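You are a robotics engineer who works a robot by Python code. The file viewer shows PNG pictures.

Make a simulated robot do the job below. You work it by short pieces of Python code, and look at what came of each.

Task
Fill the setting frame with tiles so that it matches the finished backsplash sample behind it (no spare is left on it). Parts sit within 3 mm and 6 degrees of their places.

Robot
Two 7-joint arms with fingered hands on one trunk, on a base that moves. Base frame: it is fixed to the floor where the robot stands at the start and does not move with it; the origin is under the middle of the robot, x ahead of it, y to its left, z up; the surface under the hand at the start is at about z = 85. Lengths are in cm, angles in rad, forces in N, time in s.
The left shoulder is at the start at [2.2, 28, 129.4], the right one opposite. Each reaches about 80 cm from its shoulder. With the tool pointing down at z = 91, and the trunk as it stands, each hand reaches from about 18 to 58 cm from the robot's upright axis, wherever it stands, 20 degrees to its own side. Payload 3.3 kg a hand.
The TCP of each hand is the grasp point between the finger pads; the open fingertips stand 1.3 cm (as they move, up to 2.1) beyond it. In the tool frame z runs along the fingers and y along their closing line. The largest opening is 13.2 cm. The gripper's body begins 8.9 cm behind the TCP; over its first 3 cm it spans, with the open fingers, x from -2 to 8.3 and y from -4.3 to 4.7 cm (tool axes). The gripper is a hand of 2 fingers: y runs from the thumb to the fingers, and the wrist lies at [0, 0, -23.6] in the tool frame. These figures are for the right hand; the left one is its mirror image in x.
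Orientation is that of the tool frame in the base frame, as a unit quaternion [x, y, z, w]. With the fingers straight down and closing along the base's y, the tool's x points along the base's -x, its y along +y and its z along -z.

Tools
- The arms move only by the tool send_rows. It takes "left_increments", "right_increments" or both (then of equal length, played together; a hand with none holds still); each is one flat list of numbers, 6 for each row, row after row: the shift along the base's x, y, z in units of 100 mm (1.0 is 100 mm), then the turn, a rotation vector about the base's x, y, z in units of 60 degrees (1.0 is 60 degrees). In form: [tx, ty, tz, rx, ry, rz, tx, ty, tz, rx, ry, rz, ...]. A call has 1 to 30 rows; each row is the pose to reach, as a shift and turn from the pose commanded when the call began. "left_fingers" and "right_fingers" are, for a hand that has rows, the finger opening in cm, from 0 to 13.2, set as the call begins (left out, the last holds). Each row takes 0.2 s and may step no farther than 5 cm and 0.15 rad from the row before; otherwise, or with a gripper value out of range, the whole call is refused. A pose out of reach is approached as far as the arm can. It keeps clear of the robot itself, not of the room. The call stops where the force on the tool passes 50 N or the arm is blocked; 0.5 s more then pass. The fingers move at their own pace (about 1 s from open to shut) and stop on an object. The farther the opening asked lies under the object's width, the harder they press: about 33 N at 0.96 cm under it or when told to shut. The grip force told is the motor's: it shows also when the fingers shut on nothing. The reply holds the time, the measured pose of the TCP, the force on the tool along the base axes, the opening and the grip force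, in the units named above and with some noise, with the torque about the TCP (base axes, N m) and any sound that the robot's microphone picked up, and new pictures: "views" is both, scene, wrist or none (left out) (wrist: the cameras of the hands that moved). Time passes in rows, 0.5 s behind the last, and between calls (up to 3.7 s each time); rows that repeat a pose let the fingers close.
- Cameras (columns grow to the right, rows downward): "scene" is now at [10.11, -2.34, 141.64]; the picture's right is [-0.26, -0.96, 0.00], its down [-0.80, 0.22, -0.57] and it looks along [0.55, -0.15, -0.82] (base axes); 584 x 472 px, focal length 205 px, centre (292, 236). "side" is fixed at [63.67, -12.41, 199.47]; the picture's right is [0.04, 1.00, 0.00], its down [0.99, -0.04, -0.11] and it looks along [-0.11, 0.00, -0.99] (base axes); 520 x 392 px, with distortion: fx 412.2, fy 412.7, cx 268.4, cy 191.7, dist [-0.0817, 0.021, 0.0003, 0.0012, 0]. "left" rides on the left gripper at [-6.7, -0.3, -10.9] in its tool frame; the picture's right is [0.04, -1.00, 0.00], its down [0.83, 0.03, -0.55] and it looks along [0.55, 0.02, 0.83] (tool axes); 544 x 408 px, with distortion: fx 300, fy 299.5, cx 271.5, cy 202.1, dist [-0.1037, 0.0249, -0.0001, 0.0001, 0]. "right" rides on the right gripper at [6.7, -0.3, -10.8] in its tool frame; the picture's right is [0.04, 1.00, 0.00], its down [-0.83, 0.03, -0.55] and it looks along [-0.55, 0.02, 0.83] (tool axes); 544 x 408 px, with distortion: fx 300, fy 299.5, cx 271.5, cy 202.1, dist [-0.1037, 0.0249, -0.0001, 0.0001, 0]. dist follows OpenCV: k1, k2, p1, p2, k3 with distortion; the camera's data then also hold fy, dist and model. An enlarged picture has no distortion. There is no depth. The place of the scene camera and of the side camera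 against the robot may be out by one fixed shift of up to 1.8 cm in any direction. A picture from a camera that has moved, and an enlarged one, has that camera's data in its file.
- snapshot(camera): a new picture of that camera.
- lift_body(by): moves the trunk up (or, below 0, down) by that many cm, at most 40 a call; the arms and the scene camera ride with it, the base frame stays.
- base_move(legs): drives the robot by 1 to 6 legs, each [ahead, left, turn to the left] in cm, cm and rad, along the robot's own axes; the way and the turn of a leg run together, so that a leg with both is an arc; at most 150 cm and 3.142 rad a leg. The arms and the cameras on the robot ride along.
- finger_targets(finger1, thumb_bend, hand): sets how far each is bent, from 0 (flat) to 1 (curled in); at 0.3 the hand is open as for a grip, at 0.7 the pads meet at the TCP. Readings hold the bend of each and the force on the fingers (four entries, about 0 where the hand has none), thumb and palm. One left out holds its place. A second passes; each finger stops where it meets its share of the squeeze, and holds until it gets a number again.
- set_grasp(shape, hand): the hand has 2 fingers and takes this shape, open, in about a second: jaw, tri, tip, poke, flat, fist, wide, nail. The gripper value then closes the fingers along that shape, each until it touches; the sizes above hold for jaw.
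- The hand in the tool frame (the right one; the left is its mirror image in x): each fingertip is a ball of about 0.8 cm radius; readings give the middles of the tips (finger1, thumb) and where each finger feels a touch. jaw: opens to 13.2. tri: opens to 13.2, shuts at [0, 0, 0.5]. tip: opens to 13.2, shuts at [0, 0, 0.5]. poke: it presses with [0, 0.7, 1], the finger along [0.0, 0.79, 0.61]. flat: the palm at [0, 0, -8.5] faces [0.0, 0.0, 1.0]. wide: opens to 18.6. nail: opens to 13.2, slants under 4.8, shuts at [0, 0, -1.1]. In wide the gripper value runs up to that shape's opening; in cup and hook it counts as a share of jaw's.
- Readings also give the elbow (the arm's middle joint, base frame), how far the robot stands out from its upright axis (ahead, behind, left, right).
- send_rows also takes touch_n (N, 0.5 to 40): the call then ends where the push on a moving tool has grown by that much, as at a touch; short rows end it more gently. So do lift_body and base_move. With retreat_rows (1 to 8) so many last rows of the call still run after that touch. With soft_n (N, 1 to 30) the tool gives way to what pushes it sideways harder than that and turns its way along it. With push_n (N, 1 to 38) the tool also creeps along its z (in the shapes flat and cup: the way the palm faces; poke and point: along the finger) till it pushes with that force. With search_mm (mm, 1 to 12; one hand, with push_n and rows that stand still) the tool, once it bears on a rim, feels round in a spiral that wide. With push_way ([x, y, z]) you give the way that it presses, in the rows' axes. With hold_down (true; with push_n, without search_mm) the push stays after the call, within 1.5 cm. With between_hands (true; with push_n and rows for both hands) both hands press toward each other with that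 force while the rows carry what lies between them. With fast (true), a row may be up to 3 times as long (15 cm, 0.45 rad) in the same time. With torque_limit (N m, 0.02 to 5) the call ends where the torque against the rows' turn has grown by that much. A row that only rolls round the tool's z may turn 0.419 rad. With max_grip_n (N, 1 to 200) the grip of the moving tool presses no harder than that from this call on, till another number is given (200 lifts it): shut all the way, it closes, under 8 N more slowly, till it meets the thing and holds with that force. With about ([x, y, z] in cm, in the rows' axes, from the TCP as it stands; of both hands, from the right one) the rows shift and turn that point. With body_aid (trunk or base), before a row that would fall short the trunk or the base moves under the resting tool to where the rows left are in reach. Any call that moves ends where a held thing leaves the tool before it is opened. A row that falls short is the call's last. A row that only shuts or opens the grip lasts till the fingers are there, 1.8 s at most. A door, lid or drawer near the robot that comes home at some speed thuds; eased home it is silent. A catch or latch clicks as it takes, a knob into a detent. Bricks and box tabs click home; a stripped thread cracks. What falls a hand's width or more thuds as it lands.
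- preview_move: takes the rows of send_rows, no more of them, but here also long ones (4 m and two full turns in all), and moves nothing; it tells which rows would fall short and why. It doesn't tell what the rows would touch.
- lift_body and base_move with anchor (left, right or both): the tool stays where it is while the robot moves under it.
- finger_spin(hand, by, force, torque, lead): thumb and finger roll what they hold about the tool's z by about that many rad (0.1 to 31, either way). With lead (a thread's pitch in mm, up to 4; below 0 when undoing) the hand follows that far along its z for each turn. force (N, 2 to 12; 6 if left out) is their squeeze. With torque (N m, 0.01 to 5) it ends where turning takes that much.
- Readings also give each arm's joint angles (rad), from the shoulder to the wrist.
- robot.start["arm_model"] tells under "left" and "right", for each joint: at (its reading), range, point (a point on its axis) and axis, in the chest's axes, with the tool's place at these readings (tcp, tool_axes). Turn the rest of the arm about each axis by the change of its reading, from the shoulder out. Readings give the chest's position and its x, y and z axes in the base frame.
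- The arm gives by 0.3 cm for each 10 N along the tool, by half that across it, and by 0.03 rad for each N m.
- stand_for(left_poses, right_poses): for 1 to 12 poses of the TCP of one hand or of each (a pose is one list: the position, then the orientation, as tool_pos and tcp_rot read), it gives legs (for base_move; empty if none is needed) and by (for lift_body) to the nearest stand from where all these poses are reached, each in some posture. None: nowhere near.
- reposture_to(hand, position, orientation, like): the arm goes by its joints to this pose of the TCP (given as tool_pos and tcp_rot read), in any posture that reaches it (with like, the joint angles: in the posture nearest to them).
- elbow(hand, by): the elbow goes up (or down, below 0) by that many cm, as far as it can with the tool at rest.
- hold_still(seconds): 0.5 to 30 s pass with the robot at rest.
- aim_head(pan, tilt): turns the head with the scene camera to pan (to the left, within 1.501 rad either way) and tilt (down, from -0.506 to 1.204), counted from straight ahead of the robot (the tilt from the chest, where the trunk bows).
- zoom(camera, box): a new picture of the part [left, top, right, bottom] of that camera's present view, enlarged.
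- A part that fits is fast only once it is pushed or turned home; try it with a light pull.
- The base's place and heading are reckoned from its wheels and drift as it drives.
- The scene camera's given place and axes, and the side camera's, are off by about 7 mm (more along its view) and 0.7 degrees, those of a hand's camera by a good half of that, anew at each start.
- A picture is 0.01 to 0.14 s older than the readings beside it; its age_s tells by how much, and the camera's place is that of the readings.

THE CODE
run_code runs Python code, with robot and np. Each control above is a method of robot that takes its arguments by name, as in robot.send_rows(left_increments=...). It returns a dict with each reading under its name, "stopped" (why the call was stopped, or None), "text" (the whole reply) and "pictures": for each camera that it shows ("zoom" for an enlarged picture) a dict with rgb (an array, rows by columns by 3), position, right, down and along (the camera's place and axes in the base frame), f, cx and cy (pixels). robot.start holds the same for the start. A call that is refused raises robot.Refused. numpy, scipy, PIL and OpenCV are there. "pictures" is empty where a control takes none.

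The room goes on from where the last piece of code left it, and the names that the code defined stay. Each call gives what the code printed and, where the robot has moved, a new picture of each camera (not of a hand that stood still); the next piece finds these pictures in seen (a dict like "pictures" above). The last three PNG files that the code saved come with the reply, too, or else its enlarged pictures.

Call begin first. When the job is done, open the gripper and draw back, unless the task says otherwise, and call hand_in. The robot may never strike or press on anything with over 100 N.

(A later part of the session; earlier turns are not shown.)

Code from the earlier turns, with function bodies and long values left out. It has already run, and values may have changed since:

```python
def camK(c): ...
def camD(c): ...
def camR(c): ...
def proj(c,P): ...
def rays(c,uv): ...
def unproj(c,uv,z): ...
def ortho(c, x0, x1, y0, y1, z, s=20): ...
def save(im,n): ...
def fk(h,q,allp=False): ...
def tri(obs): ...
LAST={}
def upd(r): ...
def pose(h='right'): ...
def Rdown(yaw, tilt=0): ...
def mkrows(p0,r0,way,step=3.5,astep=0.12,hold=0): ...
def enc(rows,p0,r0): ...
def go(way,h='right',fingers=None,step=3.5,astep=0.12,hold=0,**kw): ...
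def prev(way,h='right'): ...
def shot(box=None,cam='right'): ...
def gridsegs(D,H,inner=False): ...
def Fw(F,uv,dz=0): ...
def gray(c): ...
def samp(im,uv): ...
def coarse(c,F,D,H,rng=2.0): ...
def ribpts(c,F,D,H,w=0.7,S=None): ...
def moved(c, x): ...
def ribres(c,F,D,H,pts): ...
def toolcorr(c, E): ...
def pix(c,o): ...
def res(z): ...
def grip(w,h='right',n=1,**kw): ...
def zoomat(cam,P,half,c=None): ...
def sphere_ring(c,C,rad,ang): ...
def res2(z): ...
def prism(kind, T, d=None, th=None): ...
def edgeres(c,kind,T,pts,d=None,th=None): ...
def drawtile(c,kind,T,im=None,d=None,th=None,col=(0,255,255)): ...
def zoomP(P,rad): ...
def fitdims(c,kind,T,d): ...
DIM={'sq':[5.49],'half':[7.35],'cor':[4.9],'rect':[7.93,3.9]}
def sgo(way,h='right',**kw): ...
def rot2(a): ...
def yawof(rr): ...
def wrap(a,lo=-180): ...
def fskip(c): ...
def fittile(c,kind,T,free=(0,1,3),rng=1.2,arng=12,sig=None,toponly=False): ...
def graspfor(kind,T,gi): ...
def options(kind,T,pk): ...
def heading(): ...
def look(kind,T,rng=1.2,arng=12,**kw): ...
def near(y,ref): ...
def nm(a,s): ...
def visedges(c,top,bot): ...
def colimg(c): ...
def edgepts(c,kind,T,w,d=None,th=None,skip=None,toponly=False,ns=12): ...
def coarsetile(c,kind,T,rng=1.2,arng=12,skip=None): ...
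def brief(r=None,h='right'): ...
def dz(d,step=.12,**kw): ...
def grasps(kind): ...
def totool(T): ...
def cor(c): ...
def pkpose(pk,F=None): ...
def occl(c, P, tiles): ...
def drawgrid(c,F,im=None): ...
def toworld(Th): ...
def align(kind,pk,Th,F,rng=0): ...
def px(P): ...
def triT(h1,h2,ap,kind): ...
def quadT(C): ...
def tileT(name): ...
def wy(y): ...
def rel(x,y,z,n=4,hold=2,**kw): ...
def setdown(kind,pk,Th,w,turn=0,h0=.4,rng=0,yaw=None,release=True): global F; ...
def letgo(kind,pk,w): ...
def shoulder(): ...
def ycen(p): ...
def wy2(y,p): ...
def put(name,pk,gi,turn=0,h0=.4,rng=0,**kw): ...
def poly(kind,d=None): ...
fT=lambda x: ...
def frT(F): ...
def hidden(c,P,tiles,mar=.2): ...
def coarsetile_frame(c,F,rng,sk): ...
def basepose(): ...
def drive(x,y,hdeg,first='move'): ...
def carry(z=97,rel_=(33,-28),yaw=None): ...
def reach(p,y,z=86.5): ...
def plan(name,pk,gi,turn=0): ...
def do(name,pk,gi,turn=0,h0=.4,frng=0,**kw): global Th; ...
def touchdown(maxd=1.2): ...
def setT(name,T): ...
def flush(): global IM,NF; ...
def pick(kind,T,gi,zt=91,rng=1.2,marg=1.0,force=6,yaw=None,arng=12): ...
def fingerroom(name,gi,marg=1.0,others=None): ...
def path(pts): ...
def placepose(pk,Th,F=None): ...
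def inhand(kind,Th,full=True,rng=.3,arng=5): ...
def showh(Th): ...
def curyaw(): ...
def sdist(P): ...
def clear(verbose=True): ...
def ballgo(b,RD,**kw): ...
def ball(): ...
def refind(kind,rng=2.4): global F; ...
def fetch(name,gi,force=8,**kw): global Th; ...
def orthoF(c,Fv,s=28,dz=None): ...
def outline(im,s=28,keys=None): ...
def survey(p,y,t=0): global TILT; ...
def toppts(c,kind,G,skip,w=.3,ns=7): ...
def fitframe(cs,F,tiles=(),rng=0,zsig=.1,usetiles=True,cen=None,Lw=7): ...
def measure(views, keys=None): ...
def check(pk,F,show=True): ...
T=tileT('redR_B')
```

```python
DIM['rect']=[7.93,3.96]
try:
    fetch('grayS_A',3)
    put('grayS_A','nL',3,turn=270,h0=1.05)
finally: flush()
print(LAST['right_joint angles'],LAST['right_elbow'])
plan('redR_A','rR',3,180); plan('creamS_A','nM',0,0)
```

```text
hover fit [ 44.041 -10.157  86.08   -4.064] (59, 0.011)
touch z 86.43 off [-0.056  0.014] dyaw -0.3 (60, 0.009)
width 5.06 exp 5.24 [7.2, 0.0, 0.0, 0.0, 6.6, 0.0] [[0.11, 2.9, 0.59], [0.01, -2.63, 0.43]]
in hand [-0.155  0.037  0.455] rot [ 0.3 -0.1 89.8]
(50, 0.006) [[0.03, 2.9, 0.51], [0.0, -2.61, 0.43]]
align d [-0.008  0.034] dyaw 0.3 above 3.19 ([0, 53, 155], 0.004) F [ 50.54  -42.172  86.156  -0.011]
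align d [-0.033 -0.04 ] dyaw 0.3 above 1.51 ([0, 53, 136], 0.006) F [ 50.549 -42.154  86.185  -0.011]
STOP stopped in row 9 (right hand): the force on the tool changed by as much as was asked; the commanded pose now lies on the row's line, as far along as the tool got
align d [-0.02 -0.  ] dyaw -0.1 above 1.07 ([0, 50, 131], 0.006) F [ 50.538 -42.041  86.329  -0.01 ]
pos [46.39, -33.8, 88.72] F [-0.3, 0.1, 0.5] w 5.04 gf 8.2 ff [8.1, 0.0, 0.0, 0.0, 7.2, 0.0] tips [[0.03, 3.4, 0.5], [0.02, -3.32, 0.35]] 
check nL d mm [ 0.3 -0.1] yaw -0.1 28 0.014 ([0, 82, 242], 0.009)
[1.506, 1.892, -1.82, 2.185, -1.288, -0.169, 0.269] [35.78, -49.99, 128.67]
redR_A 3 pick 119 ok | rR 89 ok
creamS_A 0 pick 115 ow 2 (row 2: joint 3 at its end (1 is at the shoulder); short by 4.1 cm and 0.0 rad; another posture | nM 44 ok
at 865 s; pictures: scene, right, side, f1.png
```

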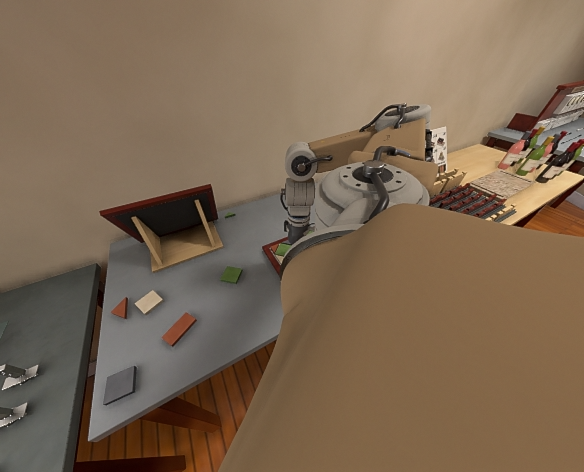

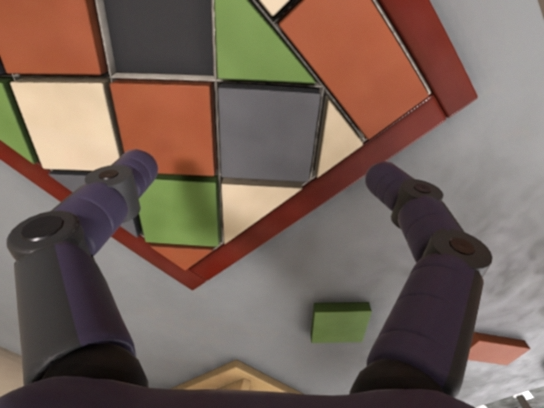

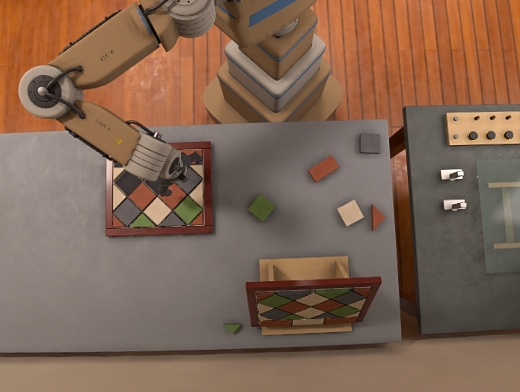

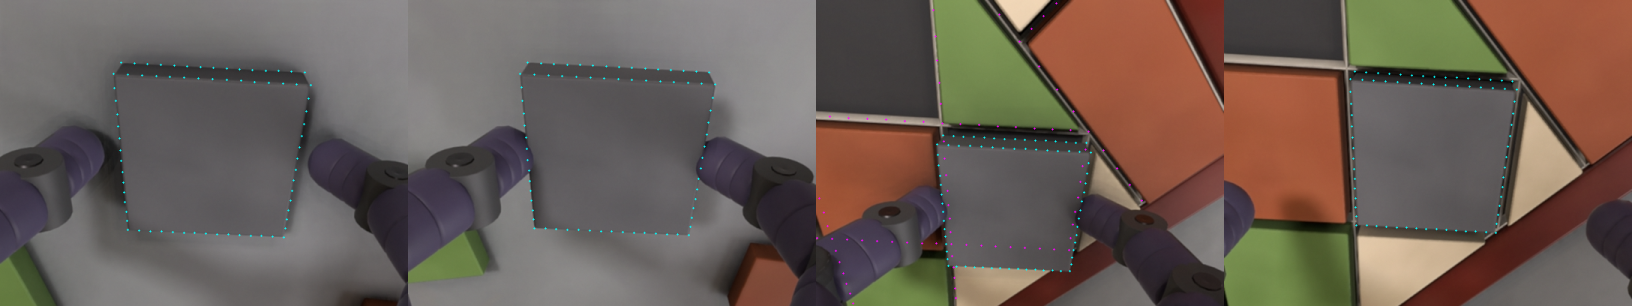

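```python
try:
    fetch('redR_A',3)
    put('redR_A','rR',3,turn=180,h0=.6)
finally: flush()
try:
    fetch('greenS_A',0)
    put('greenS_A','nR',0,turn=0,h0=1.05)
finally: flush()
```

```text
hover fit [44.922  3.897 86.08  -2.61 ] (47, 0.01)
touch z 86.41 off [0.104 0.134] dyaw 0.4 (60, 0.007)
touch z 86.35 off [ 0.027 -0.003] dyaw -0.1 (60, 0.004)
width 3.74 exp 3.71 [7.0, 0.0, 0.0, 0.0, 6.3, 0.0] [[0.04, 2.11, 0.68], [-0.07, -1.88, 0.45]]
in hand [-0.095 -0.022  0.366] rot [ 1.1 -0.1 89.9]
(53, 0.009) [[0.0, 1.99, 0.5], [0.02, -2.02, 0.43]]
align d [-0.098  0.081] dyaw -0.1 above 2.56 ([0, 113, 169], 0.004) F [ 50.494 -42.005  86.199  -0.012]
align d [ 0.006 -0.087] dyaw -0.1 above 1.12 ([0, 104, 155], 0.004) F [ 50.513 -42.     86.173  -0.013]
STOP stopped in row 12 (right hand): the force on the tool changed by as much as was asked; the commanded pose now lies on the row's line, as far along as the tool got
align d [0.058 0.044] dyaw -0.1 above 0.50 ([0, 96, 155], 0.004) F [ 50.537 -42.063  86.16   -0.013]
pos [39.84, -50.4, 87.9] F [0.0, 0.7, 0.2] w 3.66 gf 8.1 ff [6.6, 0.0, 0.1, 0.0, 7.0, 0.0] tips [[0.01, 2.56, 0.45], [0.02, -2.62, 0.36]] 
check rR d mm [0.1 0.2] yaw -0.2 28 0.009 ([0, 124, 211], 0.004)
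hover fit [ 55.015 -13.835  86.08    0.843] (60, 0.014)
touch z 86.37 off [-0.081  0.07 ] dyaw 0.0 (60, 0.016)
width 5.07 exp 5.24 [7.8, 0.0, 0.0, 0.0, 7.2, 0.0] [[0.04, 2.92, 0.55], [0.0, -2.72, 0.48]]
in hand [-0.142  0.077  0.417] rot [-0.3 -0.3  0.2]
(50, 0.003) [[0.05, 2.94, 0.52], [0.0, -2.53, 0.44]]
align d [-0.109 -0.043] dyaw 0.4 above 3.34 ([0, 105, 235], 0.005) F [ 50.501 -42.262  86.22   -0.014]
align d [-0.031 -0.144] dyaw -0.1 above 1.51 ([0, 96, 226], 0.005) F [ 50.522 -42.249  86.227  -0.011]
STOP stopped in row 8 (right hand): the force on the tool changed by as much as was asked; the commanded pose now lies on the row's line, as far along as the tool got
align d [ 0.132 -0.01 ] dyaw -0.1 above 1.14 ([0, 93, 224], 0.006) F [ 50.494 -42.22   86.324  -0.009]
align d [-0.002  0.022] dyaw -0.1 above 1.73 ([0, 98, 227], 0.006) F [ 50.488 -42.047  86.302  -0.009]
STOP stopped in row 12 (right hand): the force on the tool changed by as much as was asked; the commanded pose now lies on the row's line, as far along as the tool got
align d [0.006 0.046] dyaw -0.1 above 1.13 ([0, 90, 221], 0.005) F [ 50.572 -42.14   86.279  -0.013]
pos [46.24, -50.62, 88.7] F [0.5, -0.3, -0.4] w 4.99 gf 8.1 ff [8.0, 0.0, 0.0, 0.0, 8.0, 0.0] tips [[0.04, 3.36, 0.5], [0.0, -3.35, 0.5]] 
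check nR d mm [0.  0.3] yaw -0.6 28 0.018 ([0, 121, 344], 0.004)
at 926 s; pictures: scene, right, side, f2.png, f0.png
```

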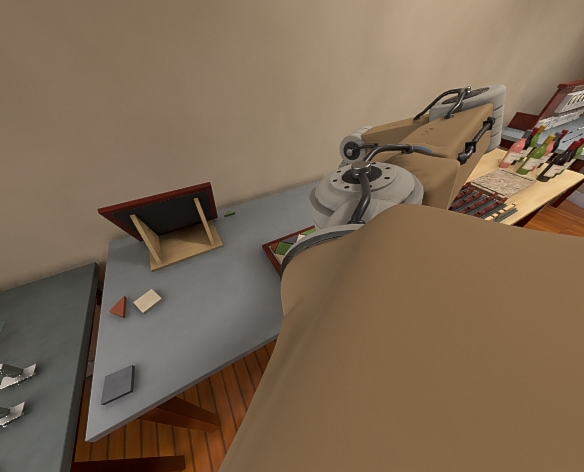

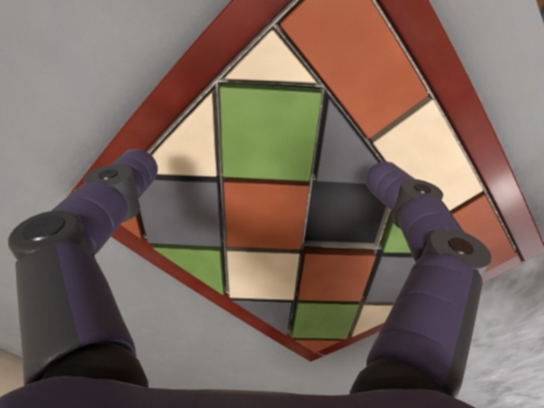

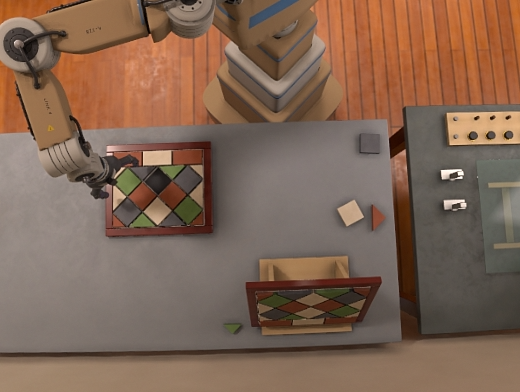

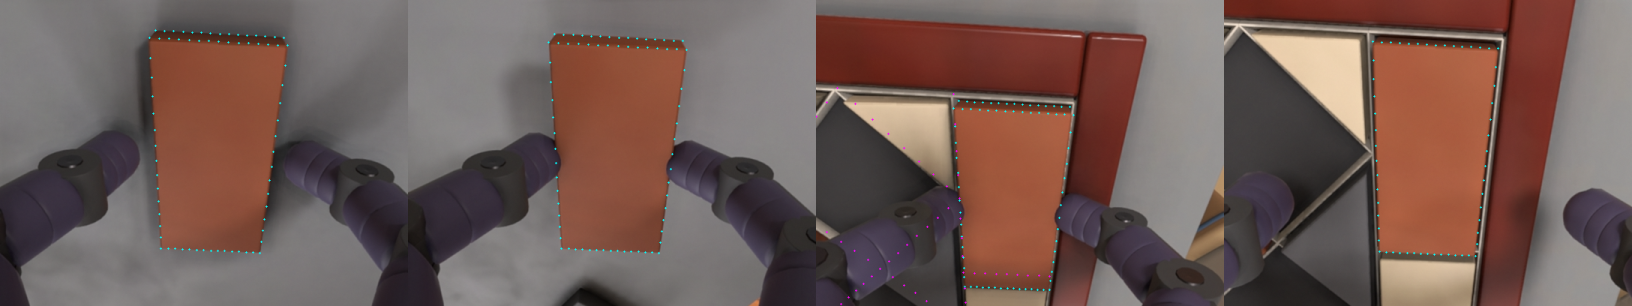

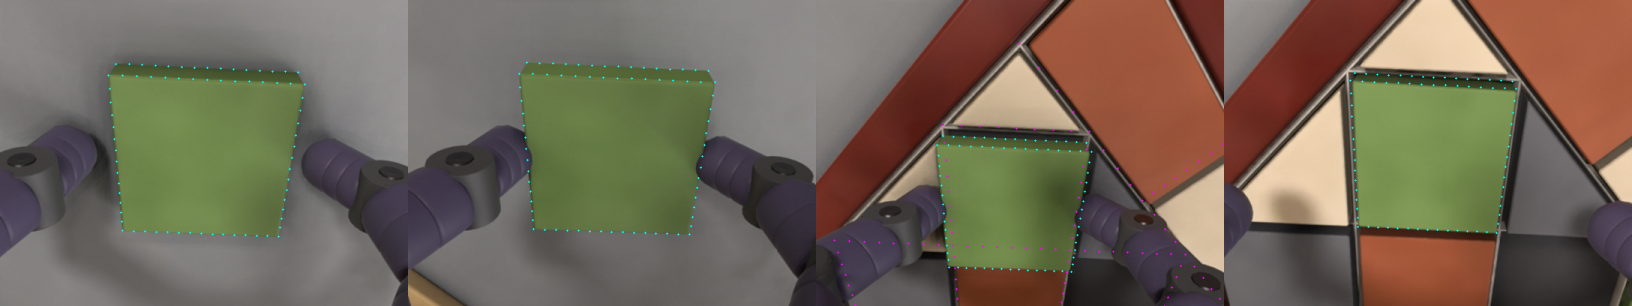

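```python
sgo(path([([48,-38,94],45)]),hold=0)
drive(0,-1,55); plan('creamS_A','nM',3,270)
sgo(path([([50,-5,93],25)]),hold=0); clear()
try:
    fetch('creamS_A',3,rng=1.5); clear()
    sgo(path([([50,-5,92],45),([47,-41,93],45)]),step=2.5,hold=2); refind('sq',rng=1.2)
    put('creamS_A','nM',3,turn=270,h0=1.05)
finally: flush()
```

```text
base [-0.41, -0.96, 0.966] None [39.0, 30.3, 58.0, 64.1]
creamS_A 3 pick 25 ok | nM 44 ok
clear {'upper': np.float64(21.6), 'fore': np.float64(17.9), 'wrist': np.float64(16.9), 'hand': np.float64(17.2), 'cam': np.float64(22.5), 'fing': np.float64(20.7)} J [1.285, 1.389, -1.473, 2.183, -1.44, -0.161, 1.307]
hover fit [57.541 10.338 86.08  -4.276] (60, 0.003)
touch z 86.47 off [-0.042 -0.104] dyaw 0.1 (60, 0.004)
width 5.03 exp 5.24 [8.2, 0.0, 0.1, 0.0, 6.8, 0.0] [[-0.01, 2.89, 0.65], [0.0, -2.65, 0.47]]
in hand [-0.174 -0.007  0.446] rot [ 0.4 -0.2 89.8]
(50, 0.003) [[-0.02, 2.76, 0.51], [0.0, -2.69, 0.55]]
clear {'upper': np.float64(20.4), 'fore': np.float64(9.9), 'wrist': np.float64(9.4), 'hand': np.float64(9.9), 'cam': np.float64(15.8), 'fing': np.float64(15.4)} J [1.599, 0.82, -1.953, 1.405, -1.208, 0.066, 1.121]
refind [ 50.637 -42.101  86.25   -0.012] ([0, 76, 294], 0.006)
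align d [-0.002 -0.193] dyaw 0.0 above 3.08 ([0, 59, 248], 0.005) F [ 50.474 -41.989  86.157  -0.013]
align d [0.018 0.035] dyaw 0.0 above 1.56 ([0, 56, 234], 0.006) F [ 50.474 -42.126  86.108  -0.012]
STOP stopped in row 10 (right hand): the force on the tool changed by as much as was asked; the commanded pose now lies on the row's line, as far along as the tool got
align d [0.02  0.011] dyaw -0.1 above 1.11 ([0, 56, 232], 0.005) F [ 50.446 -42.122  86.161  -0.015]
pos [46.13, -42.19, 88.59] F [0.2, -0.4, -0.4] w 5.0 gf 7.9 ff [8.6, 0.0, 0.0, 0.1, 7.2, 0.0] tips [[-0.03, 3.3, 0.45], [0.07, -3.3, 0.46]] 
check nM d mm [0.5 0.2] yaw 0.1 28 0.007 ([0, 73, 364], 0.005)
at 958 s; pictures: scene, right, left, side, f1.png
```

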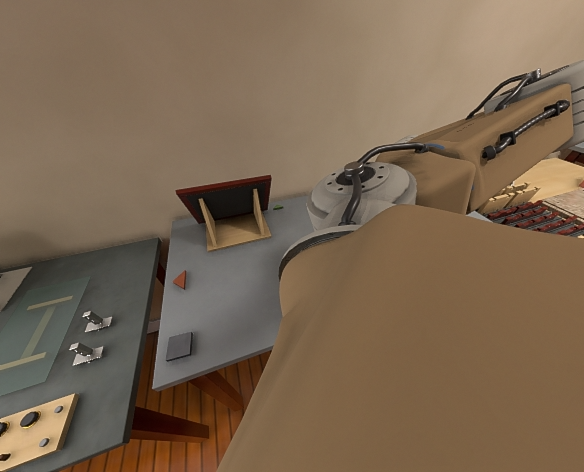

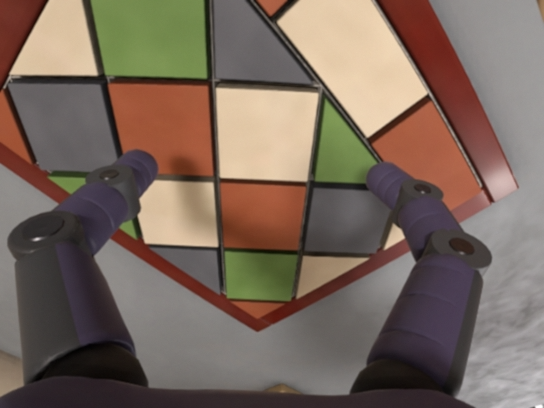

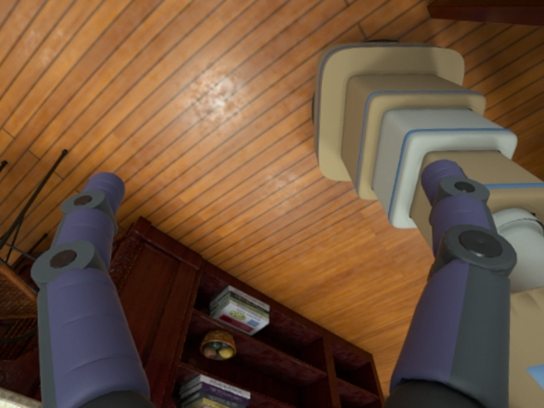

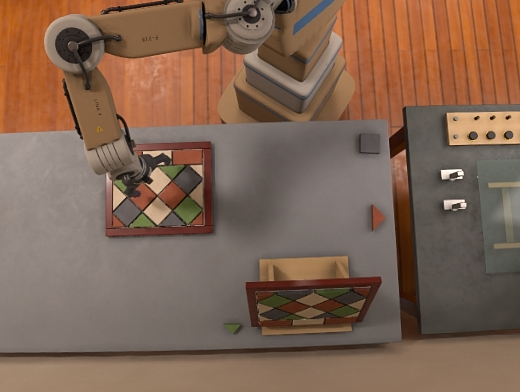

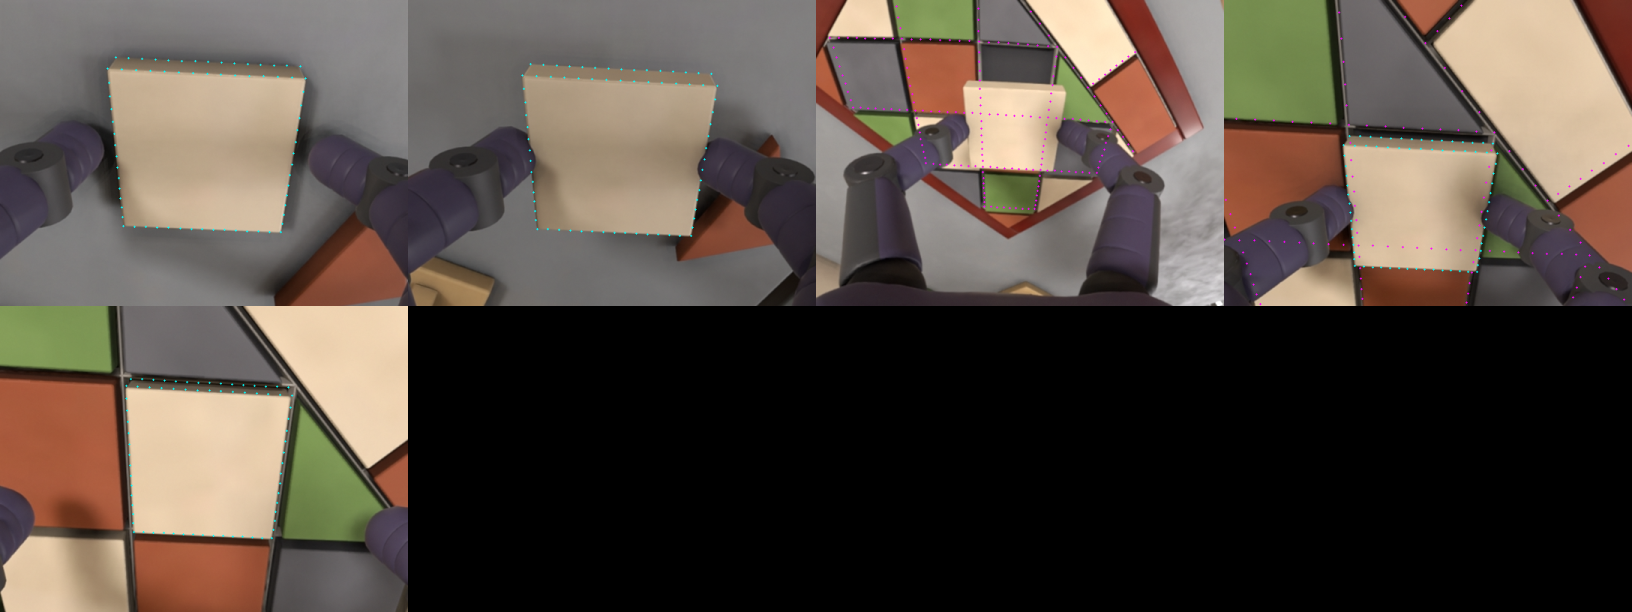

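```python
a,Fa,Ca=survey([43,-42.2,101],0,0); b,Fb,Cb=survey([53.5,-42.2,101],180,0); c3,Fc3,Cc=survey([48.5,-48,103],90,0)
measure([(Ca,Fa),(Cb,Fb),(Cc,Fc3)])
sz=shot([240,265,390,340],'side')
# face corners of the sample in the enlarged side view: TL,TR,BR,BL
save(sz['rgb'],'b.png'); save(outline(b.copy()),'a.png'); SZ=sz; ORT=b
```

```text
[ 50.37  -42.236  86.233  -0.013] ([0, 244, 0], 0.008)
[ 50.355 -41.98   86.224  -0.013] ([0, 240, 0], 0.02)
[ 50.504 -41.982  86.145  -0.013] ([0, 244, 0], 0.009)
hNR d mm [ 0.2 -0.4 -0.5] yaw,tilt [-0.6 -0.5  1.4] 101 0.011
hFR d mm [ 1.1 -0.5 -0.7] yaw,tilt [ 0.1 -0.1 -0.9] 105 0.007
cNR d mm [-0.4 -0.9 -0.7] yaw,tilt [-0.3 -0.3  3.2] 95 0.017
cNL d mm [-0.1  0.4  0.1] yaw,tilt [0.5 2.  2.8] 75 0.01
hFL d mm [ 0.9 -1.4 -0.7] yaw,tilt [ 0.  -0.2 -1.3] 94 0.009
cFR d mm [ 0.  -0.4 -1.2] yaw,tilt [-0.   0.4 -1.1] 77 0.013
hL d mm [ 0.8  0.4 -0.2] yaw,tilt [0.1 0.8 0.7] 82 0.007
hR d mm [-0.1 -0.3 -1. ] yaw,tilt [ 0.1 -1.  -0.6] 86 0.008
hNL d mm [ 0.  -0.2 -0.5] yaw,tilt [0.7 1.2 1.5] 91 0.01
cFL d mm [ 0.7 -0.7 -0.4] yaw,tilt [-0.4 -0.1 -1. ] 103 0.009
mR d mm [-0.4 -0.2 -0.6] yaw,tilt [ 0.  -0.4  0.1] 141 0.012
mL d mm [ 0.2 -0.2 -0.6] yaw,tilt [0.  0.2 0.3] 123 0.01
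rM d mm [-0.2 -0.7 -0.5] yaw,tilt [-0.2  0.7  2.2] 126 0.017
fL d mm [ 0.1 -0.2 -0.1] yaw,tilt [-0.7 -0.  -0.3] 138 0.011
fM d mm [ 0.  -0.3 -0.3] yaw,tilt [ 0.3  0.5 -0.2] 121 0.022
fR d mm [ 0.1  0.  -0.8] yaw,tilt [-0.2 -0.3 -0.3] 144 0.01
rL d mm [ 0.1 -0.  -0.5] yaw,tilt [0.3 0.2 1.4] 131 0.019
nL d mm [ 0.3  0.4 -0.6] yaw,tilt [ 0.1 -0.3  0.7] 140 0.012
rR d mm [-0.1 -0.2 -1.1] yaw,tilt [-0.3 -0.5  1.2] 131 0.013
nR d mm [-0.2  0.1 -0.5] yaw,tilt [-0.6  0.2  0.3] 134 0.01
nM d mm [ 0.6 -0.  -0.5] yaw,tilt [0.1 0.3 0.7] 107 0.014
at 971 s; pictures: scene, right, side, b.png, a.png
```

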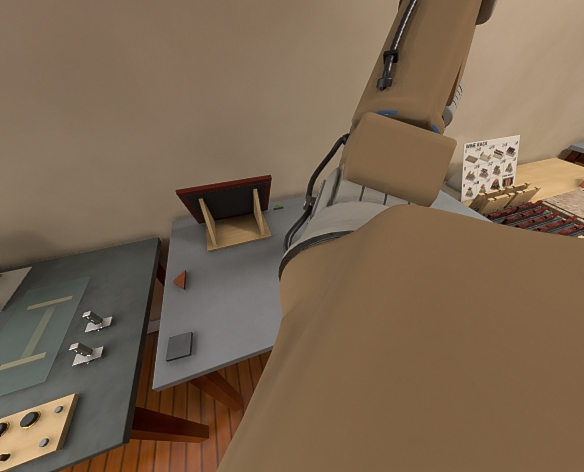

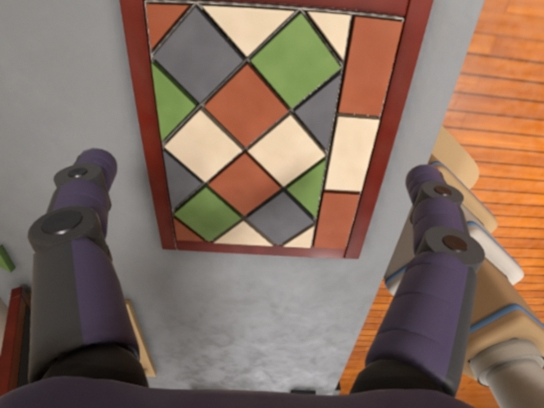

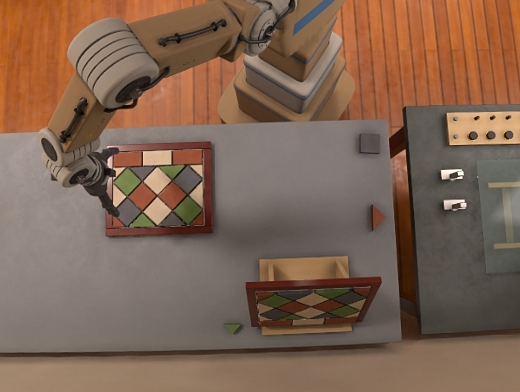

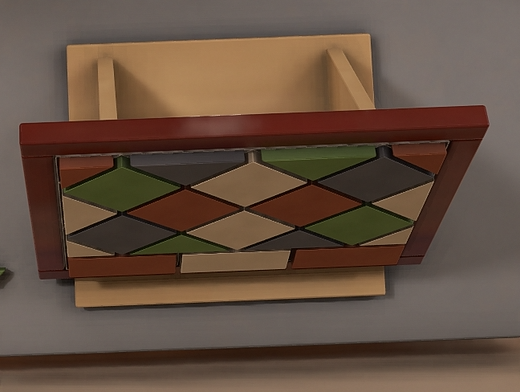

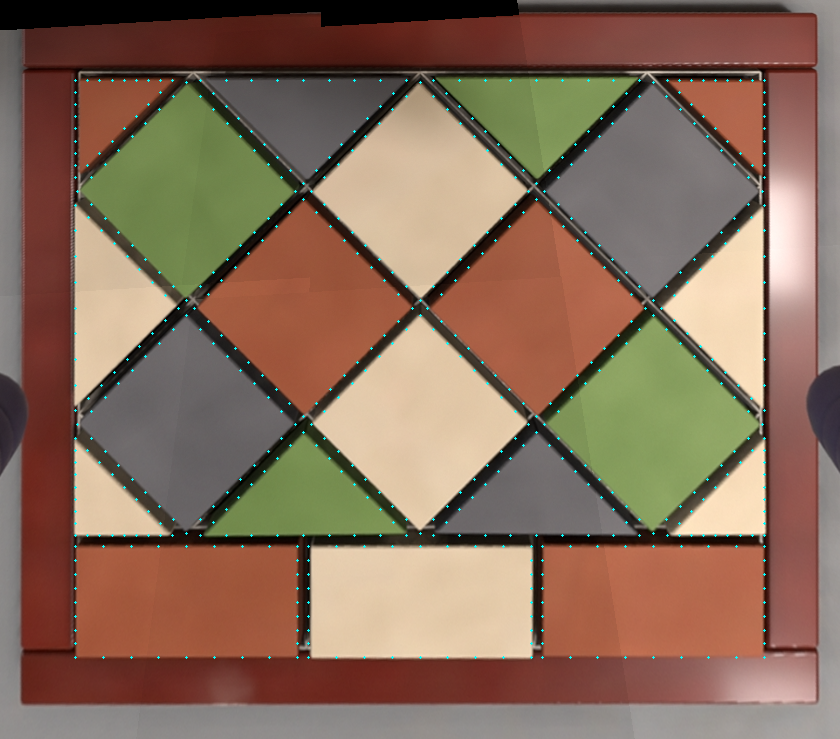

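```python
sgo(path([([48.5,-48,108],60)]),hold=0,fingers=13.2)
drive(-22,-10,30)
print(pose()[0],LAST['left_tool_pos'],LAST['right_gripper_width'])
c=shot([95,115,405,350],'side'); save(c['rgb'],'a.png')
```

```text
base [-21.62, -9.69, 0.514] None [39.0, 28.3, 57.8, 75.2]
[  1.53 -73.33 108.12] [-16.37, 41.14, 115.95] 13.19
at 976 s; pictures: scene, right, left, side, a.png
```

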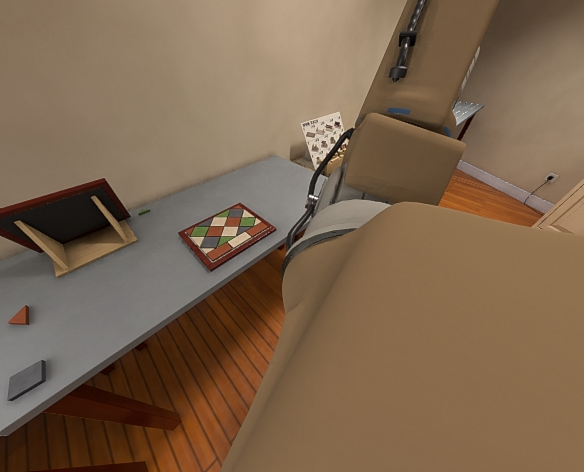

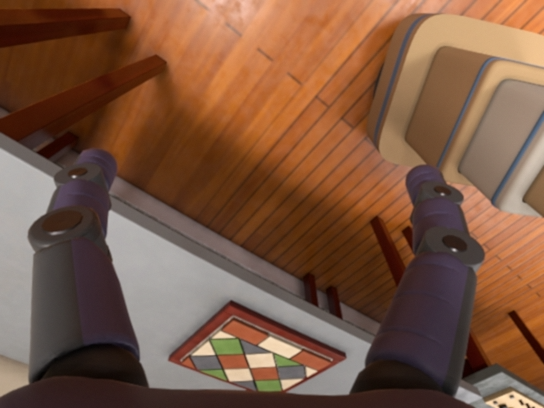

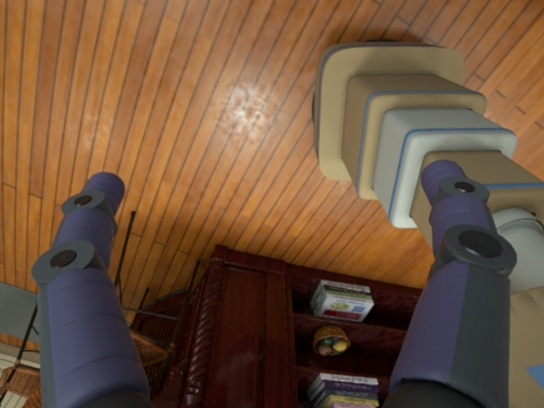

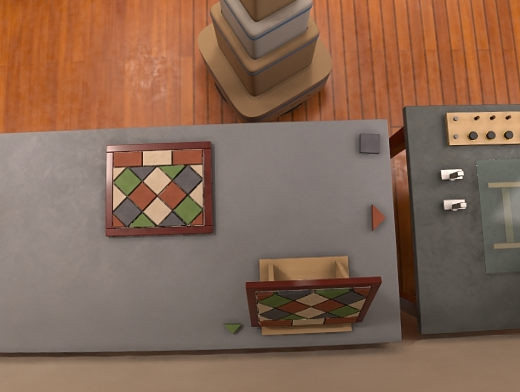

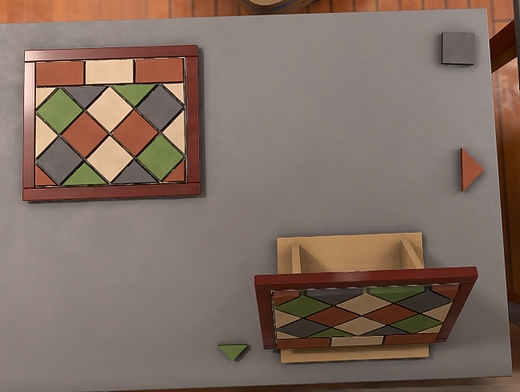

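Request:
hand_in()

```text
Handed in.
```

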